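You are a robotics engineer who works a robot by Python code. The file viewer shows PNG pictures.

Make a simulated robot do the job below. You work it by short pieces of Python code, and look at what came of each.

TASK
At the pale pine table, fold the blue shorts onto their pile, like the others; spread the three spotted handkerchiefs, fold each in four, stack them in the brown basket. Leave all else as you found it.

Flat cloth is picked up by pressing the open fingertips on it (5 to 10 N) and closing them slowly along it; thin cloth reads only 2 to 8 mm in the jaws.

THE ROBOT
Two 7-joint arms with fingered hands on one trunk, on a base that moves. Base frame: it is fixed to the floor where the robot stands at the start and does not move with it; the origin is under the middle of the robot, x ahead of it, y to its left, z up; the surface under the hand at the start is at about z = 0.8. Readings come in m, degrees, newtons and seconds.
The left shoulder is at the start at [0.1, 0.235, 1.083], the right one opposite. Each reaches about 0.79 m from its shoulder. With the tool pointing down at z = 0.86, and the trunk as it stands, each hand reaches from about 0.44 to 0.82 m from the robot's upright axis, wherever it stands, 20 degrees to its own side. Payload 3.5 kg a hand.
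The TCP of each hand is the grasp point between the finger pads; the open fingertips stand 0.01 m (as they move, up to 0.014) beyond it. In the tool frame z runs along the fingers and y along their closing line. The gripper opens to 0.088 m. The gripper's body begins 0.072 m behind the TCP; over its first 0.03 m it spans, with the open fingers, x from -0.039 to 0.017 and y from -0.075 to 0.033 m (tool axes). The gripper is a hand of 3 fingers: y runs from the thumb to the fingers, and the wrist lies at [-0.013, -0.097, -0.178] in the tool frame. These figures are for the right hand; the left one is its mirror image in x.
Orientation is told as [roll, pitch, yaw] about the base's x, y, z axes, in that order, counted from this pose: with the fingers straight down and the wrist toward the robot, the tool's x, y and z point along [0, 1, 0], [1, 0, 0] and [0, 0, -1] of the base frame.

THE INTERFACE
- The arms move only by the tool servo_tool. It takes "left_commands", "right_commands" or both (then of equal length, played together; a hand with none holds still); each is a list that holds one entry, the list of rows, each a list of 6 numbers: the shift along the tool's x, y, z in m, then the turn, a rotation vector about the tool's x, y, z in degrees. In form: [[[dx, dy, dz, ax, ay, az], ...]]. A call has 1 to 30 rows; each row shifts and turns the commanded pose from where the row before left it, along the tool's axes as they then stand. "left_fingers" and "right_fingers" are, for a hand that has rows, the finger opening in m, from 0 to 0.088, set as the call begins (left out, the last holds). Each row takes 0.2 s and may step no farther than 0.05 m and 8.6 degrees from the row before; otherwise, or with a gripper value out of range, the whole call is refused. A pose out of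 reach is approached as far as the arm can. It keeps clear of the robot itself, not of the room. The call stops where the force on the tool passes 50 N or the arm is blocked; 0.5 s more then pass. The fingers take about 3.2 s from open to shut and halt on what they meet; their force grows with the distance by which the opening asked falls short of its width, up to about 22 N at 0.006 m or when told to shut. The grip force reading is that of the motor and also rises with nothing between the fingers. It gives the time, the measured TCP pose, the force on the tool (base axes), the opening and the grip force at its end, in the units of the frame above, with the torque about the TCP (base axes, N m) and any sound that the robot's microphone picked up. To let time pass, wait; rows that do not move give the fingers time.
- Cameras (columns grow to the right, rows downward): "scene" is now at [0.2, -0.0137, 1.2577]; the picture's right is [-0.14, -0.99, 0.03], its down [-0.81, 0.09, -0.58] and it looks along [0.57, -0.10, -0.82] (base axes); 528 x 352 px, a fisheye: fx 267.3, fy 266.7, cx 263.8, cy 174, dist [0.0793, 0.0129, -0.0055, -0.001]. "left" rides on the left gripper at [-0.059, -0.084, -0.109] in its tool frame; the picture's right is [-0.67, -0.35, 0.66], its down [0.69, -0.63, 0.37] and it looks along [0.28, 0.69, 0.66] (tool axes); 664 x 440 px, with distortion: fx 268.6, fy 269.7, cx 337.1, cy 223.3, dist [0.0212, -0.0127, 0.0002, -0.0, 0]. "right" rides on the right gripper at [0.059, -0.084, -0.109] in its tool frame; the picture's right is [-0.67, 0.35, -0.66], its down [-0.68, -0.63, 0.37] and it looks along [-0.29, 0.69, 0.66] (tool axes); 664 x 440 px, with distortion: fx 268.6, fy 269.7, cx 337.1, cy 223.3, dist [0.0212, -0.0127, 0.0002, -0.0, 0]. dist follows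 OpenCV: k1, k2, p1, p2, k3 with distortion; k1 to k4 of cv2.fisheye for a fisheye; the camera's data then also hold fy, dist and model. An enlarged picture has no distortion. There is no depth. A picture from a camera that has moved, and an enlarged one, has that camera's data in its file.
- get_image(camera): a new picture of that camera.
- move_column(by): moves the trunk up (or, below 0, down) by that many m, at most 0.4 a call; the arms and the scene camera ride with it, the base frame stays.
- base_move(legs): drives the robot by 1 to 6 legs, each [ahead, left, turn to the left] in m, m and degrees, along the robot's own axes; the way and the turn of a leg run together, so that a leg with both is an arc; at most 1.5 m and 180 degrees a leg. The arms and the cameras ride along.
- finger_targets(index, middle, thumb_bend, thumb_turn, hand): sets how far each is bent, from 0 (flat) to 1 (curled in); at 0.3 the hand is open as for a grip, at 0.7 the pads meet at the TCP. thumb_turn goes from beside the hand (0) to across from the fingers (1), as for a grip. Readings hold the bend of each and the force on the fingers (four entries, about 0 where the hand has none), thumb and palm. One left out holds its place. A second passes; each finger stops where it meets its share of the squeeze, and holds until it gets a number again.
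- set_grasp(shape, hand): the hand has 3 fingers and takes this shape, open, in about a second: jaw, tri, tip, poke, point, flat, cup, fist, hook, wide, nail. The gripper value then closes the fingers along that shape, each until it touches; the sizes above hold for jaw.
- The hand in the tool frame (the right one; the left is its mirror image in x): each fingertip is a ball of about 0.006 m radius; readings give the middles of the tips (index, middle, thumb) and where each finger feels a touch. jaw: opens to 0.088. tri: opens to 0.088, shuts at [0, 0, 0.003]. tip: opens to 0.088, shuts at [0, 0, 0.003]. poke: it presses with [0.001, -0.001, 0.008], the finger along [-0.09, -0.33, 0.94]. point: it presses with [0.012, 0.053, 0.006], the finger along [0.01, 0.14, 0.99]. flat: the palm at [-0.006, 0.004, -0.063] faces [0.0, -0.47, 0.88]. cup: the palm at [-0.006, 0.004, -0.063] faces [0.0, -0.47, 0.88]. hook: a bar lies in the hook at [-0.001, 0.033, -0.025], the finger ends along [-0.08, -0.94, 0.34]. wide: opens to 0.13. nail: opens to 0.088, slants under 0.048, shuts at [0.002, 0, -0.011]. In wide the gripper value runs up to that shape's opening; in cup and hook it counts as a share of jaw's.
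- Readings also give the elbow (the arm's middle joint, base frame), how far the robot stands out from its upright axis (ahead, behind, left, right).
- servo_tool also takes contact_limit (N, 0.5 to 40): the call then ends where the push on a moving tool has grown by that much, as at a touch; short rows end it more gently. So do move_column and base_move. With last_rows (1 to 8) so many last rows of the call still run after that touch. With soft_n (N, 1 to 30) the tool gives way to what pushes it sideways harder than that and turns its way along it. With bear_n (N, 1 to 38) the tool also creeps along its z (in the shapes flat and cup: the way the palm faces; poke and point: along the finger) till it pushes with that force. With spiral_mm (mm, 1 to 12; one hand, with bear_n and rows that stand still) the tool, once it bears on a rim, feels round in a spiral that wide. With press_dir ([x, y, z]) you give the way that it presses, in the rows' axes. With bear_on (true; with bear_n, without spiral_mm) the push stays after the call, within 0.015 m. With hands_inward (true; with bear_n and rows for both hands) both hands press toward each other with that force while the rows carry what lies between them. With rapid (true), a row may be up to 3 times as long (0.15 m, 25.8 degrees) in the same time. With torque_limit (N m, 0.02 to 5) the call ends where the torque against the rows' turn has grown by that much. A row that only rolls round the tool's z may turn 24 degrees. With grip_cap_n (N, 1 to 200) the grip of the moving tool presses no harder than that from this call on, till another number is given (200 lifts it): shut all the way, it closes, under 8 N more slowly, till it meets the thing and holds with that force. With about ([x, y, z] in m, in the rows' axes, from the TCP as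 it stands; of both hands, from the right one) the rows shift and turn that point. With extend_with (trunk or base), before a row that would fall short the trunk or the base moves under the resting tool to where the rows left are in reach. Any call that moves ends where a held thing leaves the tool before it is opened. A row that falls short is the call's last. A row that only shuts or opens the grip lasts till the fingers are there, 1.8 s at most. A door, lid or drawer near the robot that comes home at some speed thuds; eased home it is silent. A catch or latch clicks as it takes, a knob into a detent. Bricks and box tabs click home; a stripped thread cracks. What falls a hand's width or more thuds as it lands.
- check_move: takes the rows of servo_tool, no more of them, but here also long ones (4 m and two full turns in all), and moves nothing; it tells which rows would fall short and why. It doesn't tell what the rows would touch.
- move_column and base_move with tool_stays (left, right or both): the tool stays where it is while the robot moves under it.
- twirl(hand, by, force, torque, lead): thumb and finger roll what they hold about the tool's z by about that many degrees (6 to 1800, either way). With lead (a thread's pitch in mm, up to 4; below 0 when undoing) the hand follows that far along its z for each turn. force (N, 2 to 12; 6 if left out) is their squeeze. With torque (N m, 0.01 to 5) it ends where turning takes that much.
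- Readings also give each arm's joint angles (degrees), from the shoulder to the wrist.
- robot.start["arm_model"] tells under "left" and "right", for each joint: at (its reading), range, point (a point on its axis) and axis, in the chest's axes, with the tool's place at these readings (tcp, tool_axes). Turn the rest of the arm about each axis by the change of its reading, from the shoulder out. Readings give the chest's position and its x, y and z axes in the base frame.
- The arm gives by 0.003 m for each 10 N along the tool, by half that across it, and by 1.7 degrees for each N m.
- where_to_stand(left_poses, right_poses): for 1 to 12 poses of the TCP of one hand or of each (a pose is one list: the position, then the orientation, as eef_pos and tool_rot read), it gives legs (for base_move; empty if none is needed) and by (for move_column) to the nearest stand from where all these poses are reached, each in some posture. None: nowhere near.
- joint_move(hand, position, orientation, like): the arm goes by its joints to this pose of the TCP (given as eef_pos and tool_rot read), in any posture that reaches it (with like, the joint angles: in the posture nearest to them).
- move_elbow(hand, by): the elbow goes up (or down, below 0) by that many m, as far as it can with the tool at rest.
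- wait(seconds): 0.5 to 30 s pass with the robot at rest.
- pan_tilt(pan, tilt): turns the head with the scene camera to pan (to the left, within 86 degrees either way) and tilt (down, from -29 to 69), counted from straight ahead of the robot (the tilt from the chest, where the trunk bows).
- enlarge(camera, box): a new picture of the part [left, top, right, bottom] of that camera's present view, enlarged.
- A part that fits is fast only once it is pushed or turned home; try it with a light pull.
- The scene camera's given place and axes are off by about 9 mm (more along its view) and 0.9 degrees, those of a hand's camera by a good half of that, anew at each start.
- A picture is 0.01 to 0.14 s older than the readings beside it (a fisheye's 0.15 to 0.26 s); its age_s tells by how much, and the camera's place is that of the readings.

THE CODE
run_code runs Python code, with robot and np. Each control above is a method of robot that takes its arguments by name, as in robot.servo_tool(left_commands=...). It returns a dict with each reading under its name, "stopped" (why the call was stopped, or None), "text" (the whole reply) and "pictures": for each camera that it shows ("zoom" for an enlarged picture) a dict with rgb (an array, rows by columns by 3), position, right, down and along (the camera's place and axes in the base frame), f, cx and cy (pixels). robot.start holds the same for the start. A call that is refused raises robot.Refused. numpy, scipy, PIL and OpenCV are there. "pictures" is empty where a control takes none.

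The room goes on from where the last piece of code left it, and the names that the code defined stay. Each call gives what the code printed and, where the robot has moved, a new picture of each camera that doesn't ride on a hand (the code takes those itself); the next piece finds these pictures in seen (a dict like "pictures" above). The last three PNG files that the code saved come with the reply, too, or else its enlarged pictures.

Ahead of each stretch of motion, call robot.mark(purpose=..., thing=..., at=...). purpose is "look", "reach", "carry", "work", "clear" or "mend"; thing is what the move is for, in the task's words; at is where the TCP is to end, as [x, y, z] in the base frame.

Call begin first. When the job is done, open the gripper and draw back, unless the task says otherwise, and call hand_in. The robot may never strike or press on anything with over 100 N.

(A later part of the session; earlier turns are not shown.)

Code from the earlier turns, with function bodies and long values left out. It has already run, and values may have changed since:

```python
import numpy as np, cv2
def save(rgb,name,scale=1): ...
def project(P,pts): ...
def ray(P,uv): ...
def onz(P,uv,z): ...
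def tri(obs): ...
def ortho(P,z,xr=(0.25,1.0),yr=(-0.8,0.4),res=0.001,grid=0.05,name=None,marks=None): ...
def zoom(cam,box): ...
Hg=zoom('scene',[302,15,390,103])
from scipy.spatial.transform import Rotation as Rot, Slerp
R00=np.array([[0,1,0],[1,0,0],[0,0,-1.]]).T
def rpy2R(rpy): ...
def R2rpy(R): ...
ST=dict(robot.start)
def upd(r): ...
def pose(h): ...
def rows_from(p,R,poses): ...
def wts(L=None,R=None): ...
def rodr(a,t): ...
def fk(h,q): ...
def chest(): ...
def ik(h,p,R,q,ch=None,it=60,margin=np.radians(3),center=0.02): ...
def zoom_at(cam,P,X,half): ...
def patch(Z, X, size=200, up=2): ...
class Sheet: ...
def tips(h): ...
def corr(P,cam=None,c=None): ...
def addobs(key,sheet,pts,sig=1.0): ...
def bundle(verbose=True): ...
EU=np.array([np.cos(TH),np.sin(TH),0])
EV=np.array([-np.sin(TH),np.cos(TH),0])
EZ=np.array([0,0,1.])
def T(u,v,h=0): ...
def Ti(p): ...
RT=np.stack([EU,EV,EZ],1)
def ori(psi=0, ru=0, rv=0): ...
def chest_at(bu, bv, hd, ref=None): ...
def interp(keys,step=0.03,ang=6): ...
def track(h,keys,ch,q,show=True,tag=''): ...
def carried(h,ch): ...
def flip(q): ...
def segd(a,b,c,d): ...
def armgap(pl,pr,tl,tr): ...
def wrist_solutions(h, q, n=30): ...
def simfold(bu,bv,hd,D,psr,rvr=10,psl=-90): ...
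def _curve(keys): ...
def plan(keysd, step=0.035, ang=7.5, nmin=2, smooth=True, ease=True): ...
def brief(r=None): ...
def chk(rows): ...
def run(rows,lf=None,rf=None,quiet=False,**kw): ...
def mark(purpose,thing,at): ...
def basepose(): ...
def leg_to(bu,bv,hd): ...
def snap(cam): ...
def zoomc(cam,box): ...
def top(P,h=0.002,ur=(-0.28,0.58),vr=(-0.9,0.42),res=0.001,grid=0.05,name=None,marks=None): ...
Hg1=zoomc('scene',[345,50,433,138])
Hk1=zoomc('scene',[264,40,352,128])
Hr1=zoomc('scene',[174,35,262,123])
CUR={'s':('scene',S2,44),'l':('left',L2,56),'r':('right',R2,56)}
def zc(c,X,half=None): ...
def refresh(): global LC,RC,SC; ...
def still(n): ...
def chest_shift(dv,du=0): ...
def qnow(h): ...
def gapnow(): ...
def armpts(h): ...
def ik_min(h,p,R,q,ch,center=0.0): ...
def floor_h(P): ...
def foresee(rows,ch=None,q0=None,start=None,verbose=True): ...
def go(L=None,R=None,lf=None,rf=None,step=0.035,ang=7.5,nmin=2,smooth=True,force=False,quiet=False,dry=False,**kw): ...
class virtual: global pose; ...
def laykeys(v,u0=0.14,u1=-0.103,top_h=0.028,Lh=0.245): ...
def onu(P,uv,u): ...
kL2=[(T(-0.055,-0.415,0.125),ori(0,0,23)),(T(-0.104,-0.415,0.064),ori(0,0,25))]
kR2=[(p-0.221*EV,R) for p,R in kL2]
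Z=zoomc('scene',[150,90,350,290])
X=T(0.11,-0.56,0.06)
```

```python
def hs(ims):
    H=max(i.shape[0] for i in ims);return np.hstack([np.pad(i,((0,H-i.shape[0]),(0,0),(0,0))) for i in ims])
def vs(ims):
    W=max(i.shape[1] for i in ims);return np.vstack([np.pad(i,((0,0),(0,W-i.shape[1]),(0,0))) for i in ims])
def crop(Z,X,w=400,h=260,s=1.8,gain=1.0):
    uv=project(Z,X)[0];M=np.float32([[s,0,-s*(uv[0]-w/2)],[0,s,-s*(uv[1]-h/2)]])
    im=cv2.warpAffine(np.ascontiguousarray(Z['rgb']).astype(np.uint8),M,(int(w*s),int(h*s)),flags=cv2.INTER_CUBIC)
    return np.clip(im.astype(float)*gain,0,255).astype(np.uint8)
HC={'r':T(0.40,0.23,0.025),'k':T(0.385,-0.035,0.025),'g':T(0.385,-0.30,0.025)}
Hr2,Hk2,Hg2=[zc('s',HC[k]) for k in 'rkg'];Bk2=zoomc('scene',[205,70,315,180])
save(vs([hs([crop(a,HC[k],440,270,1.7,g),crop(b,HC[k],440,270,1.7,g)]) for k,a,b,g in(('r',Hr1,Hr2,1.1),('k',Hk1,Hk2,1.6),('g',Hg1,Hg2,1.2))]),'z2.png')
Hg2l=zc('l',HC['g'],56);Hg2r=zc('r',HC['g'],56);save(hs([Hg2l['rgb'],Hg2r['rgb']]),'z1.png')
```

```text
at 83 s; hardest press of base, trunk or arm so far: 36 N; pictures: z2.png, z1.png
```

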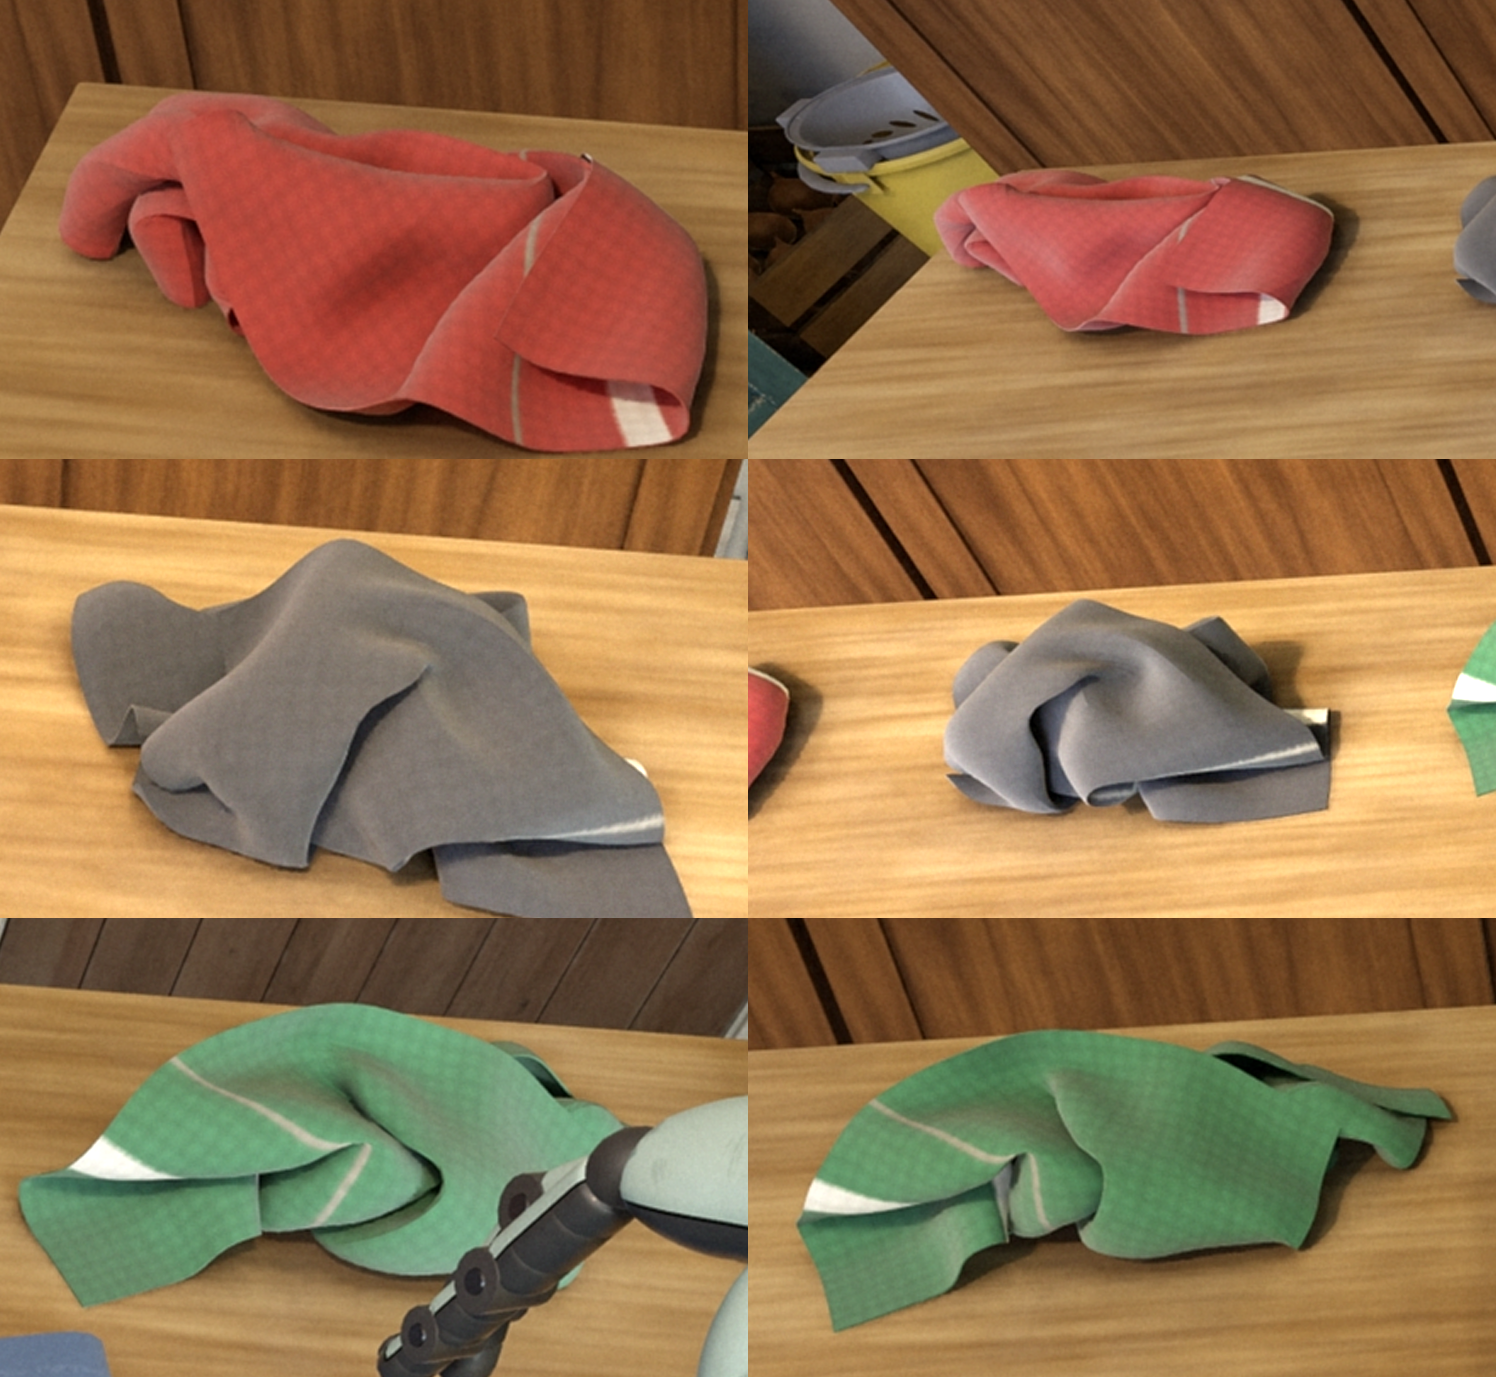

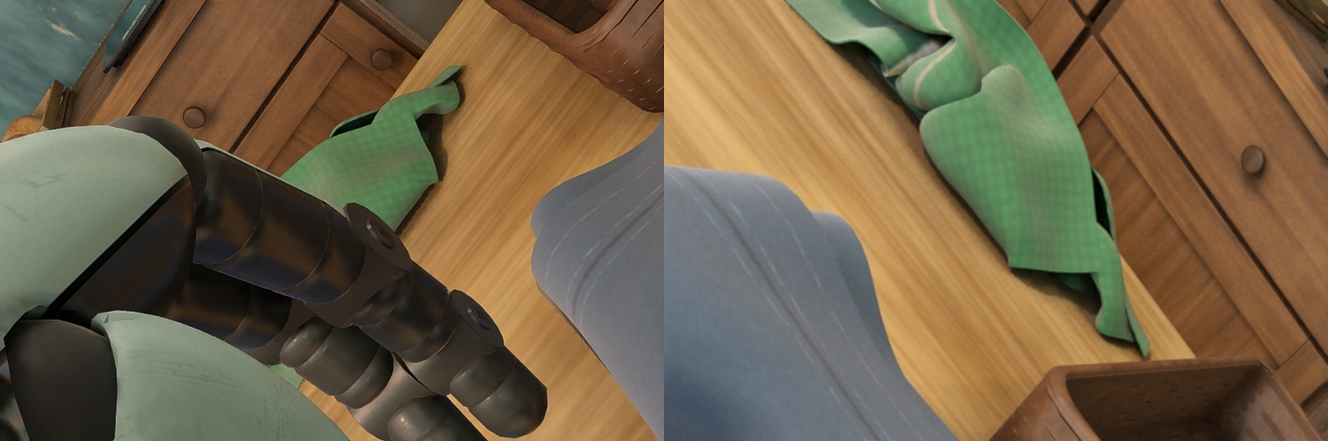

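```python
B=T(0.335,-0.36,0.01)
zl=zc('l',B,55);zr=zc('r',B,55)
save(vs([hs([crop(zl,B,300,200,2.4),crop(zr,B,300,200,2.4)]),hs([crop(Hg2,B,200,133,3.6,1.2),crop(corr(dict(Hg,cam='scene')),B,200,133,3.6,1.2)])]),'z1.png')
```

```text
at 83 s; hardest press of base, trunk or arm so far: 36 N; pictures: z1.png
```

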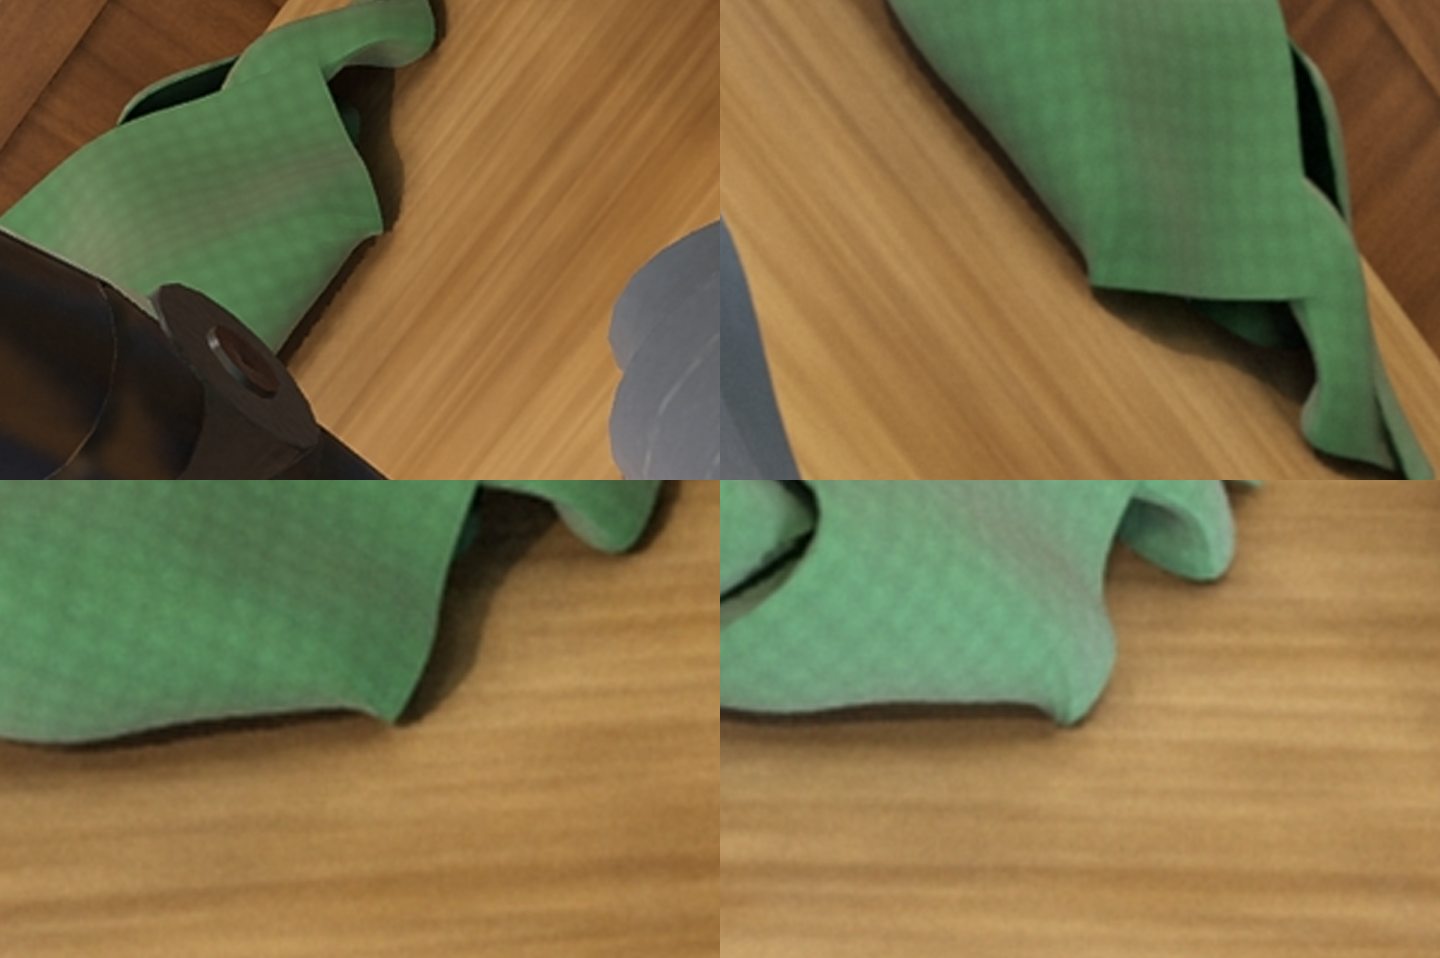

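```python
def orip(psi,pitch=0,roll=0):
    # heading psi (table frame), fingers raised forward by pitch, then rolled about the tool's z
    return RT@Rot.from_euler('z',psi,degrees=True).as_matrix()@Rot.from_euler('y',-pitch,degrees=True).as_matrix()@R00@Rot.from_euler('z',roll,degrees=True).as_matrix()
PILE_H=0.06
CH_LO=(np.array([0.0421,0,1.0785]),13.28);CH_HI=(np.array([0.0128,0,1.1536]),7.86)
def vcolumn(s,by):
    z=s.ch[0][2]+by;t=(z-CH_LO[0][2])/(CH_HI[0][2]-CH_LO[0][2]);c=CH_LO[0]+(CH_HI[0]-CH_LO[0])*t;pit=CH_LO[1]+(CH_HI[1]-CH_LO[1])*t
    s.ch=chest_at(*s.b,ref=(c,Rot.from_euler('y',pit,degrees=True).as_matrix()))
    for h in s.p:
        s.p[h]=(s.p[h][0]+by*EZ,s.p[h][1]);s.q[h]=ik(h,*s.p[h],s.q[h],s.ch,it=40,center=0)[0]
virtual.column=vcolumn
def rel(b,x,y,h):
    a=np.radians(b[2]);return T(b[0]+x*np.cos(a)-y*np.sin(a),b[1]+x*np.sin(a)+y*np.cos(a),h)
V=virtual();b1=(-0.472,-0.37,-15)
V.base(*b1)
V.go(L=[(T(0.29,-0.185,0.16),ori(-28))],R=[(rel(b1,0.45,-0.24,0.25),orip(-15+30,25))])
V.column(-0.07)
V.go(L=[(T(0.335,-0.208,0.012),ori(-28))])
V.go(L=[(T(0.30,-0.20,0.15),orip(-28,10)),(T(0.2,-0.24,0.35),orip(-30,35)),(rel(b1,0.58,0.07,0.48),orip(-35,55))])
print(Ti(rel(b1,0.58,0.07,0.48)))
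```

```text
foresee {'left': {'arm': 0.304, 'cam': 0.177, 'err': np.float64(0.0), 'q': [78, 59, -64, 51, 108, -60, 10], 'elb': [-0.06, -0.04, 0.35]}, 'right': {'arm': 0.26, 'cam': 0.177, 'err': np.float64(0.0), 'q': [18, 65, 7, 136, 83, -71, 40], 'elb': [-0.48, -0.89, 0.23]}} gap 0.120
foresee {'left': {'arm': 0.19, 'cam': 0.121, 'err': np.float64(0.0), 'q': [80, 47, -61, 32, 108, -54, -4], 'elb': [-0.03, -0.11, 0.23]}, 'right': {'arm': 0.3, 'cam': 0.243, 'err': np.float64(0.0), 'q': [17, 67, 13, 141, 84, -71, 42], 'elb': [-0.47, -0.9, 0.17]}} gap 0.376
foresee {'left': {'arm': 0.195, 'cam': 0.126, 'err': np.float64(0.0), 'q': [107, 64, -50, 114, 57, -74, 88], 'elb': [-0.05, -0.06, 0.39]}, 'right': {'arm': 0.3, 'cam': 0.243, 'err': np.float64(0.0), 'q': [17, 67, 13, 141, 84, -71, 42], 'elb': [-0.47, -0.9, 0.17]}} gap 0.332
[ 0.1064 -0.4525  0.48  ]
at 83 s; hardest press of base, trunk or arm so far: 36 N; pictures: none, as the robot has not moved
```

```python
def drive(bu,bv,hd,**kw):
    r=upd(robot.base_move(legs=[leg_to(bu,bv,hd)],**kw));print('base',basepose(),'stopped:',r['stopped'],[k for k in r if 'bump' in k or 'leant' in k])
    if r['stopped']: print(r['text']);raise RuntimeError('base stopped')
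    return r
mark('reach','green handkerchief',T(0.335,-0.208,0.012))
drive(*b1)
go(L=[(T(0.30,-0.19,0.165),ori(-28))],R=[(rel(b1,0.52,-0.24,0.26),orip(15,25))],lf=0.024,step=0.04,quiet=True)
r=upd(robot.move_column(by=-0.072));brief(r)
refresh();save(hs([LC['rgb'],RC['rgb']]),'z1.png')
A=T(0.316,-0.198,0.002)
zl=zc('l',A+0.02*EU,110);zs=zc('s',A,44)
kw=dict(h=0.002,ur=(0.28,0.42),vr=(-0.29,-0.15),res=0.00025,grid=0.02,marks=Ti(tips('left')))
save(hs([top(zl,**kw),top(zs,**kw)]),'o.png');save(zc('l',T(0.37,-0.26,0.02),140)['rgb'],'z2.png',1.6)
```

```text
base (array([-0.4706, -0.3725]), np.float64(-15.15)) stopped: None []
l uvh [ 0.3005 -0.1903  0.0952] rpy [  0.   -0.2 -28. ] F [0.1, 0.4, -2.3] open 0.023 grip 0.0 ff [0.0, 0.0, 0.0, 0.1, 0.1, 0.0] q [ 70  60 -35  63  93 -76  20]
r uvh [-0.0326 -0.7365  0.1899] rpy [ -0.  -25.3  14.7] F [1.0, 0.1, -0.6] open 0.033 grip 0.0 ff [0.1, 0.0, 0.0, 0.0, 0.0, 0.0] q [ 35  88 -11 129  79 -47  44]
t 89.5 base [0.0713, -0.3778, -22.3] chest [0.1114, -0.3926, 1.0762]
   hardest press of base, trunk or arm so far : 36 N
   stops so far : 2
at 90 s; hardest press of base, trunk or arm so far: 36 N; pictures: scene, z1.png, o.png, z2.png
```

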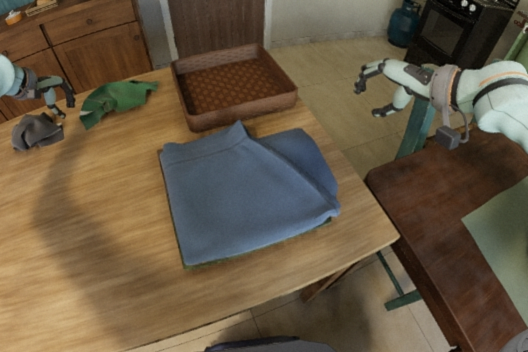

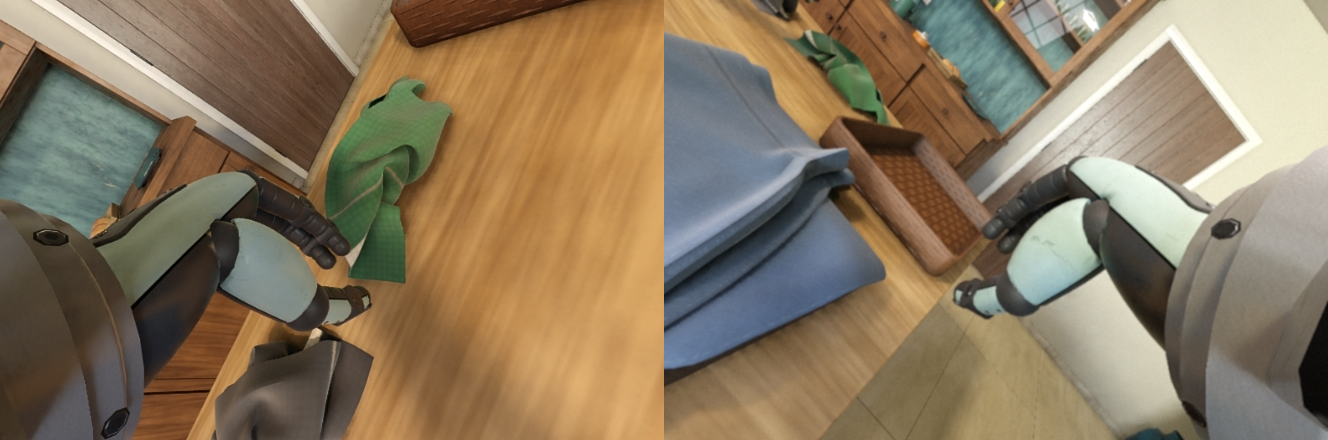

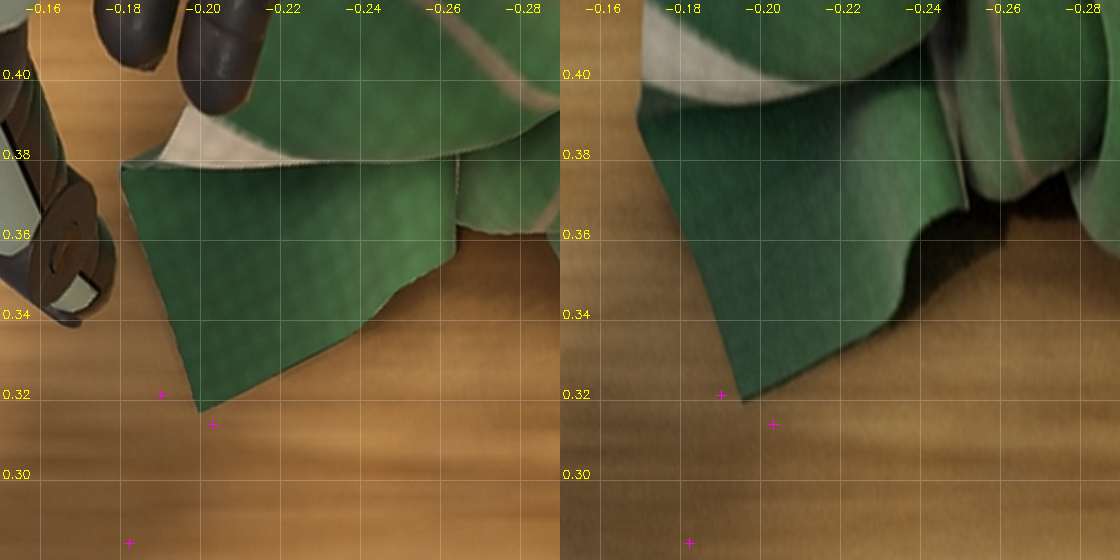

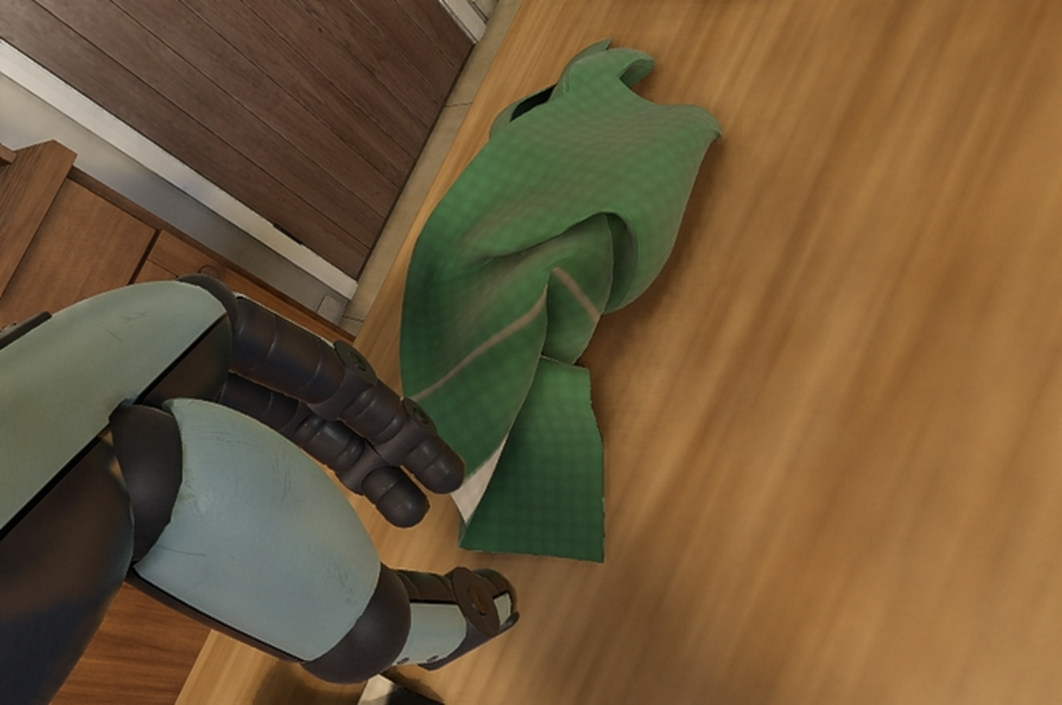

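```python
def press(hands,N=7,lo=5.5,first=5):
    r=run({h:still(first) for h in hands},bear_n=N,quiet=True)
    for i in range(2):
        if min(ST[h+'_ft_force'][2] for h in hands)>lo: break
        r=run({h:still(3) for h in hands},bear_n=N+0.5,quiet=True)
    print('pressed',[(h,ST[h+'_ft_force'][2],round(float(Ti(pose(h)[0])[2]),4)) for h in hands])
def shut(hands,N=7,n=None):
    n=n or int(np.ceil(max(ST[h+'_opening'] for h in hands)/0.0055))+2
    r=run({h:still(n) for h in hands},lf=0.0 if 'left' in hands else None,rf=0.0 if 'right' in hands else None,bear_n=N)
    for h in hands:
        t=np.array(ST[h+'_fingertips']);print(h,'tip gap %.4f'%(t[:2,1].mean()-t[2,1]),t.tolist())
g=T(0.3395,-0.2095,0.0145);oA=ori(-24)
go(L=[(T(0.332,-0.206,0.05),oA),(g,oA)],step=0.02,quiet=True)
press(['left']);LC=snap('left');CUR['l']=('left',LC,56);a=zc('l',g,70)['rgb']
shut(['left']);refresh();save(hs([a,zc('l',g,70)['rgb']]),'z1.png');save(zc('s',g)['rgb'],'z2.png')
```

```text
pressed [('left', 7.1, 0.012)]
l uvh [ 0.3385 -0.2098  0.0112] rpy [  0.    0.1 -24. ] F [1.6, -0.6, 7.0] open 0.0 grip 22.0 ff [0.0, 0.1, 0.0, 0.0, 0.1, 0.1] q [ 73  46 -37  39  85 -63   8]
r uvh [-0.0327 -0.7373  0.1883] rpy [  0.2 -25.3  14.7] F [-0.4, 0.8, 0.5] open 0.033 grip 0.1 ff [0.0, 0.1, 0.0, 0.0, 0.1, 0.0] q [ 35  88 -11 129  79 -47  44]
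t 96.6 base [0.0712, -0.3777, -22.3] chest [0.1102, -0.3929, 1.0765]
   left_mean force : [1.07, -0.91, 6.1]
   right_mean force : [-0.34, 0.82, 0.5]
   left joints allow a turn about the tool's z of : [10.0, -70.0]
   hardest press of base, trunk or arm so far : 36 N
   stops so far : 2
left tip gap -0.0020 [[-0.0059, 0.0003, 0.003], [0.009, -0.0013, 0.003], [0.0017, 0.0015, 0.0013]]
at 97 s; hardest press of base, trunk or arm so far: 36 N; pictures: scene, z1.png, z2.png
```

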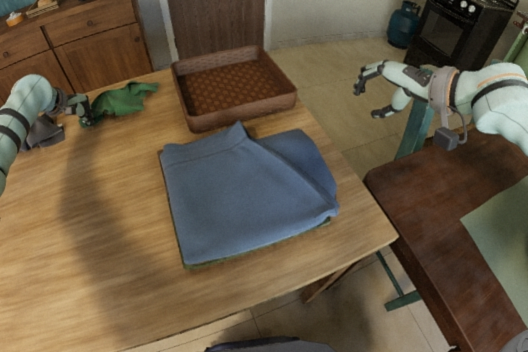

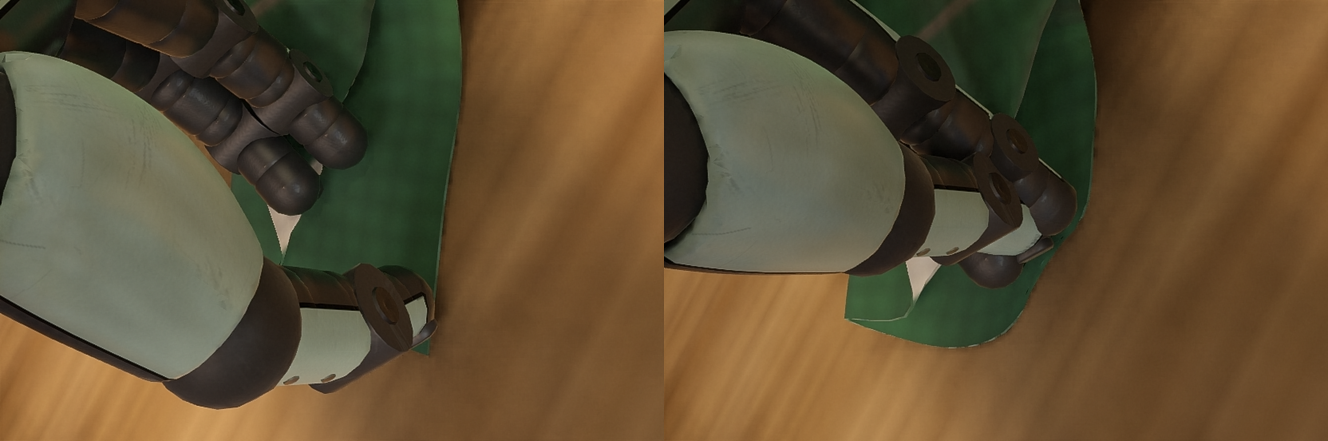

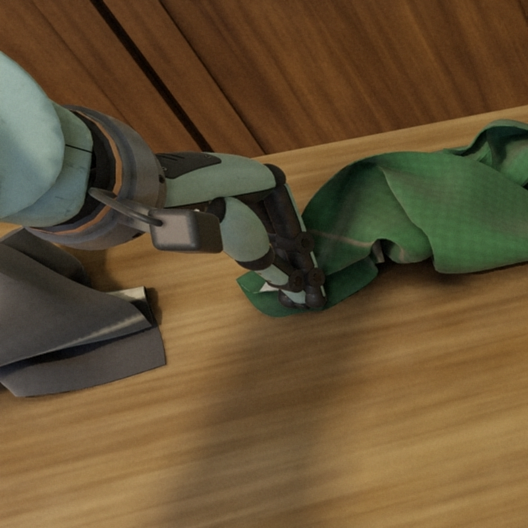

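```python
mark('work','green handkerchief',T(0.31,-0.205,0.08))
go(L=[(T(0.32,-0.205,0.07),orip(-24,4))],step=0.015)
print(ST['left_fingertips'],ST['left_bend'])
refresh();g=pose('left')[0];save(hs([LC['rgb'],zc('l',g,70)['rgb']]),'z1.png');save(zc('s',g)['rgb'],'z2.png',1.5)
```

```text
l uvh [ 0.3202 -0.2043  0.0674] rpy [  0.   -4.  -23.8] F [-0.4, 0.0, -2.8] open 0.0 grip 3.1 ff [0.0, 0.0, 0.0, 0.0, 0.0, 0.1] q [ 68  56 -35  60  84 -67  21]
r uvh [-0.032  -0.7368  0.1883] rpy [  0.1 -25.2  14.8] F [0.6, 0.7, -0.1] open 0.033 grip 0.0 ff [0.0, 0.0, 0.0, 0.0, 0.0, 0.0] q [ 35  88 -11 129  79 -47  44]
t 98.3 base [0.0712, -0.3777, -22.3] chest [0.1113, -0.3927, 1.0764]
   left joints allow a turn about the tool's z of : [30.0, -90.0]
   hardest press of base, trunk or arm so far : 36 N
   stops so far : 2
[[-0.007, 0.0042, 0.0045], [0.0096, -0.0005, 0.0023], [-0.0004, -0.0017, 0.0012]] [0.7, 0.72, 0.7, 1.0]
at 98 s; hardest press of base, trunk or arm so far: 36 N; pictures: scene, z1.png, z2.png
```

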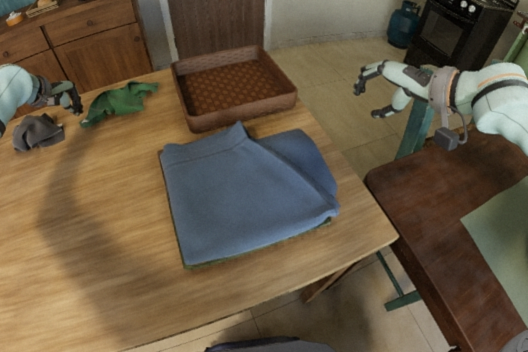

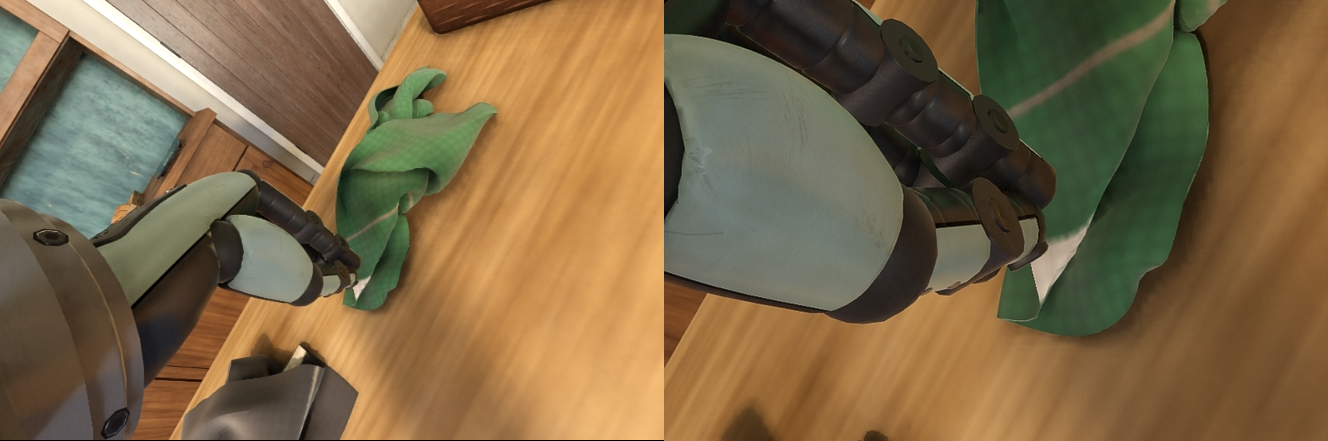

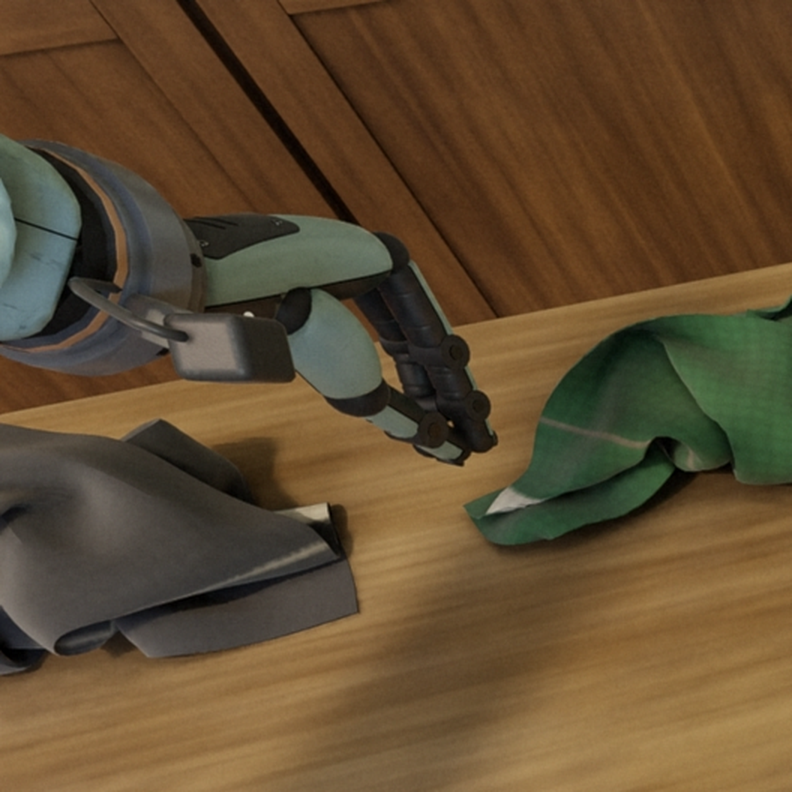

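```python
X=T(0.335,-0.21,0.005)
zl=zc('l',X,56);zs=zc('s',X,44);zr=zc('r',X,56)
save(vs([hs([zl['rgb'],crop(zs,X,220,146,3,1.4)]),hs([crop(zr,X,220,146,3,1.3),crop(zc('l',T(0.38,-0.36,0.02),70),T(0.38,-0.36,0.02),440,292,1.5)])]),'z1.png')
kw=dict(h=0.004,ur=(0.28,0.42),vr=(-0.29,-0.15),res=0.00025,grid=0.02)
save(hs([top(zc('l',X,100),**kw),top(zs,**kw)]),'o.png')
```

```text
at 98 s; hardest press of base, trunk or arm so far: 36 N; pictures: z1.png, o.png
```

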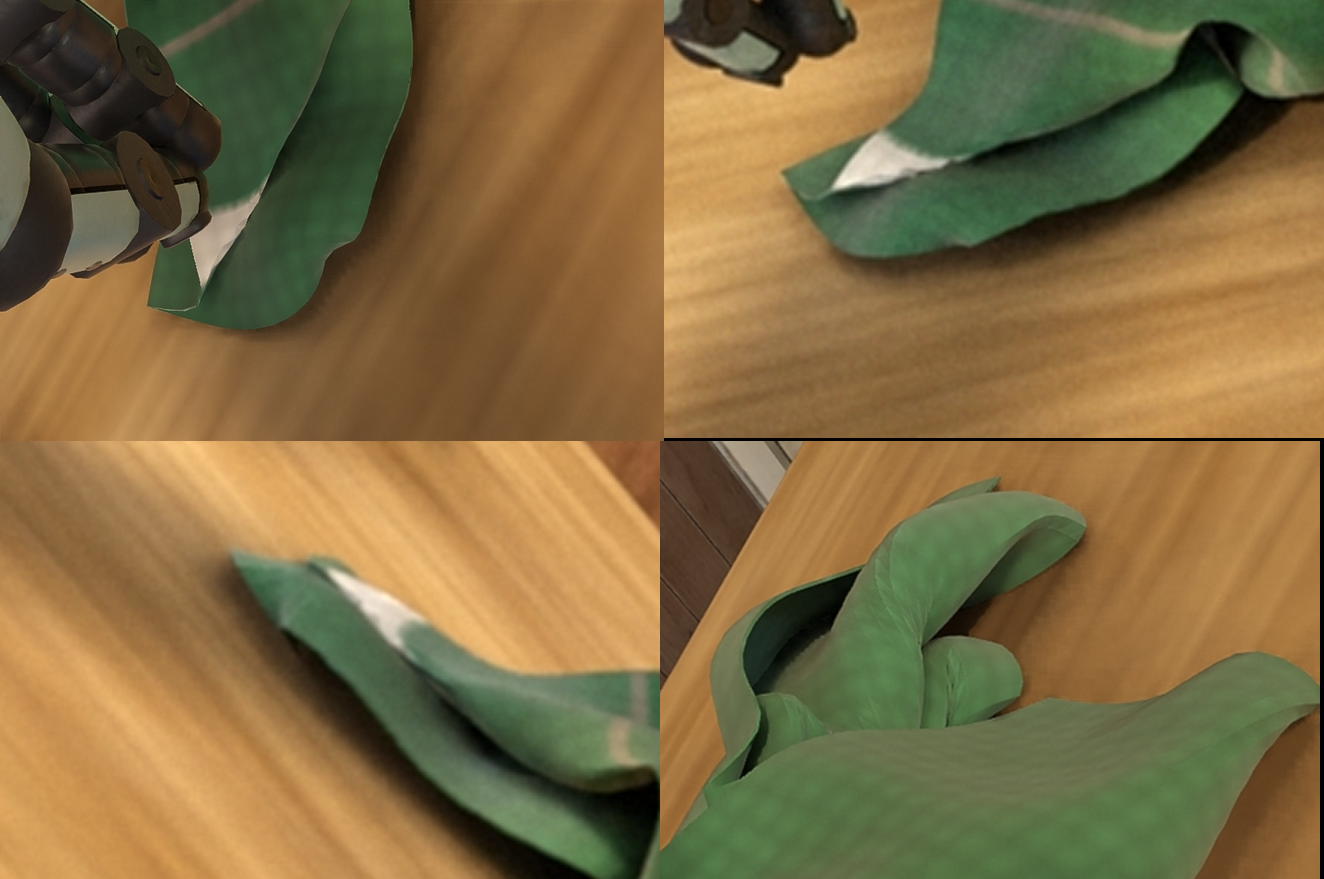

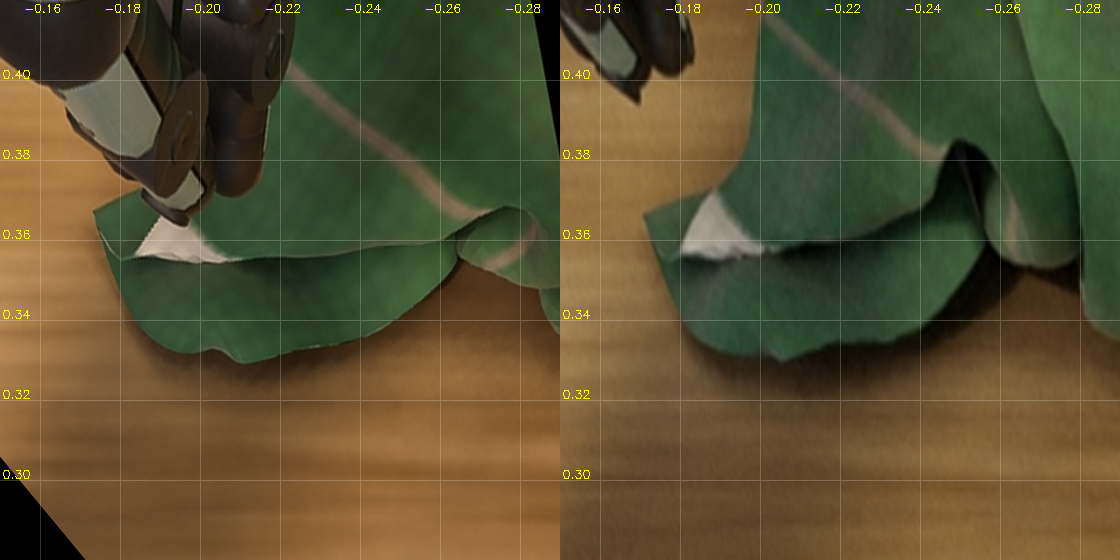

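```python
oA=orip(-22,4);g=T(0.357,-0.221,0.0155)
mark('mend','green handkerchief',g)
go(L=[(T(0.347,-0.217,0.06),oA),(g,oA)],lf=0.04,step=0.012,nmin=8,quiet=True)
press(['left'],N=7.5);LC=snap('left');CUR['l']=('left',LC,56);a=zc('l',g,80)['rgb']
shut(['left'],N=7.5);refresh();save(hs([a,zc('l',g,80)['rgb']]),'z1.png');save(zc('s',g)['rgb'],'z2.png')
```

```text
pressed [('left', 6.9, 0.0137)]
l uvh [ 0.3577 -0.2225  0.0132] rpy [  0.   -4.1 -22.2] F [-0.6, 1.4, 7.3] open 0.0 grip 21.8 ff [0.0, 0.0, 0.0, 0.0, 0.0, 0.1] q [ 76  42 -35  33  81 -57   5]
r uvh [-0.0332 -0.7376  0.1884] rpy [  0.2 -25.3  14.7] F [1.3, 0.6, 0.6] open 0.033 grip 0.0 ff [0.1, 0.0, 0.0, 0.0, 0.0, 0.1] q [ 36  88 -12 129  79 -47  44]
t 106.0 base [0.0712, -0.3777, -22.3] chest [0.1095, -0.393, 1.0765]
   left_mean force : [-0.29, 1.55, 7.06]
   right_mean force : [1.34, 0.55, 0.65]
   left joints allow a turn about the tool's z of : [0.0, -60.0]
   hardest press of base, trunk or arm so far : 36 N
   stops so far : 2
left tip gap 0.0126 [[-0.0063, 0.0013, 0.0031], [0.0109, 0.0002, 0.0047], [-0.0005, -0.0118, 0.0026]]
at 106 s; hardest press of base, trunk or arm so far: 36 N; pictures: scene, z1.png, z2.png
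```

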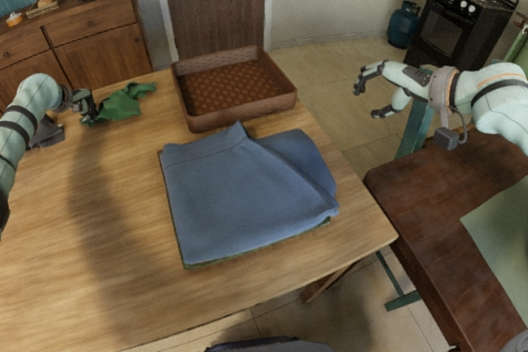

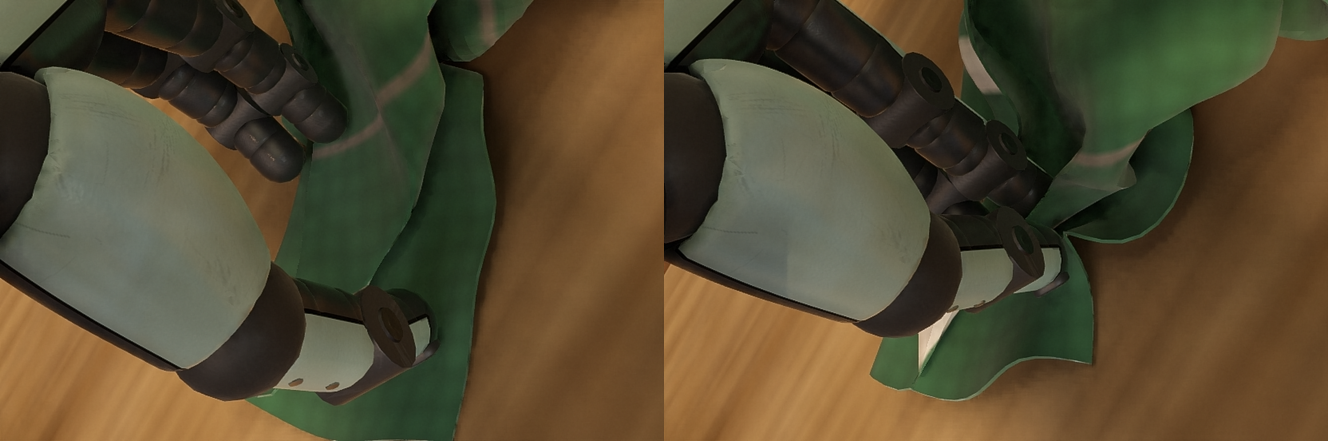

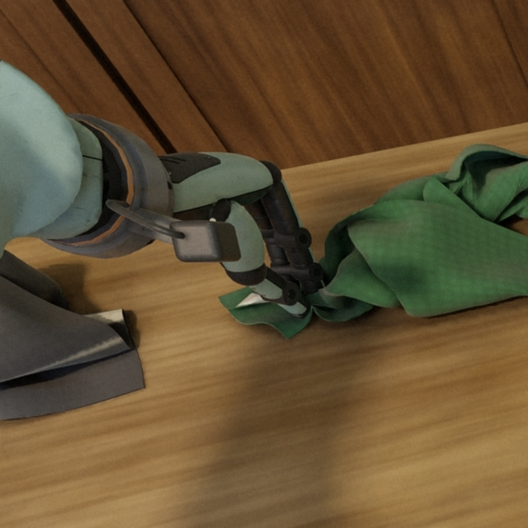

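```python
kL=[(T(0.33,-0.228,0.10),orip(-22,10)),(T(0.26,-0.27,0.32),orip(-28,35)),(T(0.15,-0.31,0.52),orip(-35,62))]
mark('work','green handkerchief',kL[-1][0])
go(L=kL,step=0.035)
refresh();save(hs([LC['rgb'],RC['rgb']]),'z1.png');save(SC['rgb'],'s.png',2)
```

```text
l uvh [ 0.1504 -0.3109  0.5161] rpy [  0.3 -61.7 -35.2] F [2.5, 2.2, -1.9] open 0.0 grip 22.0 ff [0.0, 0.0, 0.1, 0.1, 0.0, 0.0] q [ 80  72 -12 110  68 -63  56]
r uvh [-0.0322 -0.737   0.1882] rpy [  0.2 -25.2  14.8] F [0.9, -0.2, 0.0] open 0.033 grip 0.0 ff [0.0, 0.1, 0.1, 0.0, 0.1, 0.1] q [ 36  88 -11 129  79 -47  44]
t 110.2 base [0.0712, -0.3777, -22.3] chest [0.1107, -0.3927, 1.0764]
   left joints allow a turn about the tool's z of : [270.0, -80.0]
   hardest press of base, trunk or arm so far : 36 N
   stops so far : 2
at 111 s; hardest press of base, trunk or arm so far: 36 N; pictures: scene, z1.png, s.png
```

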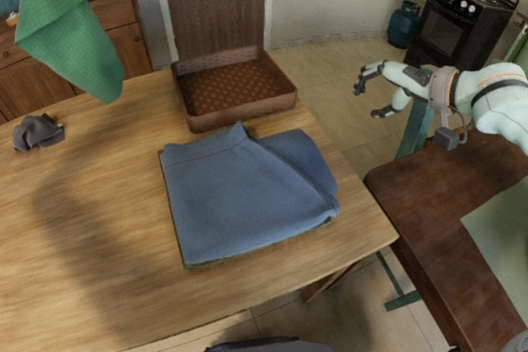

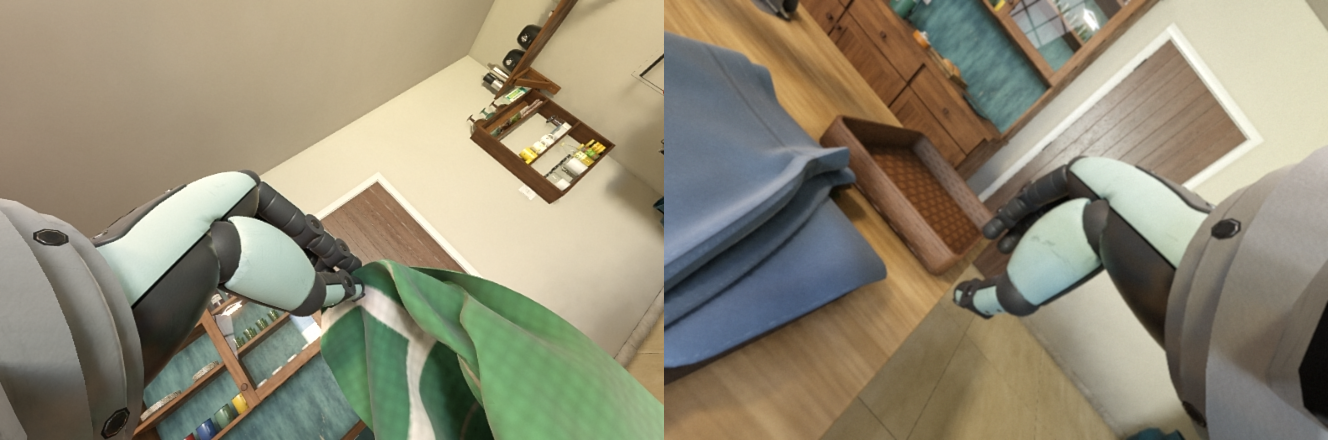

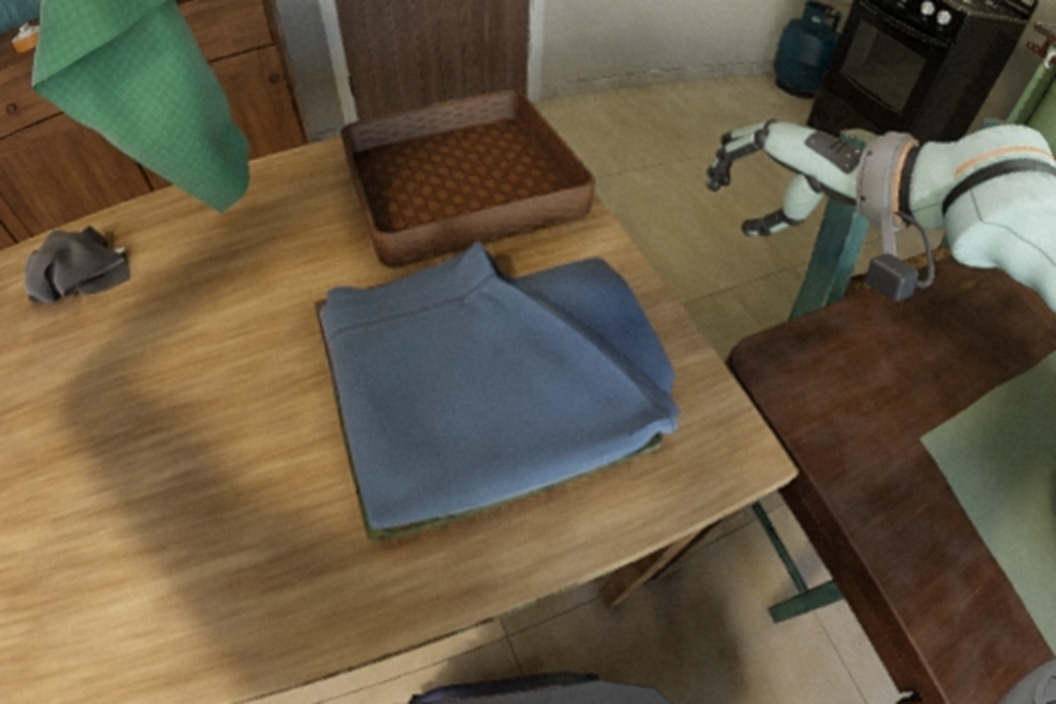

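```python
bW=(-0.485,-0.13,0)
hold=T(0.10,-0.05,0.47)
mark('carry','green handkerchief',hold)
drive(*bW)
go(L=[(hold,orip(-30,62))],R=[(T(0.02,-0.32,0.17),orip(40,50))],step=0.03,quiet=True)
mark('look','green handkerchief',hold)
r=upd(robot.pan_tilt(pan=0,tilt=26));brief(r)
refresh();save(hs([LC['rgb'],RC['rgb']]),'z1.png');save(SC['rgb'],'s.png',2)
```

```text
base (array([-0.4886, -0.1256]), np.float64(-0.34999999999999964)) stopped: None []
l uvh [ 0.1007 -0.0498  0.4695] rpy [  0.  -61.8 -30.2] F [-0.2, 0.3, 1.9] open 0.0 grip 21.9 ff [0.1, 0.0, 0.1, 0.1, 0.0, 0.0] q [ 85  54 -22 114  54 -65  64]
r uvh [ 0.0198 -0.3209  0.1703] rpy [  0.1 -50.1  40.1] F [1.7, -1.0, 2.1] open 0.033 grip 0.0 ff [0.0, 0.0, 0.0, 0.1, 0.0, 0.1] q [ 18  69  -6 131  55 -20  27]
t 117.4 base [0.0842, -0.1306, -7.5] chest [0.1294, -0.1394, 1.0764]
   hardest press of base, trunk or arm so far : 36 N
   stops so far : 2
at 118 s; hardest press of base, trunk or arm so far: 36 N; pictures: scene, z1.png, s.png
```

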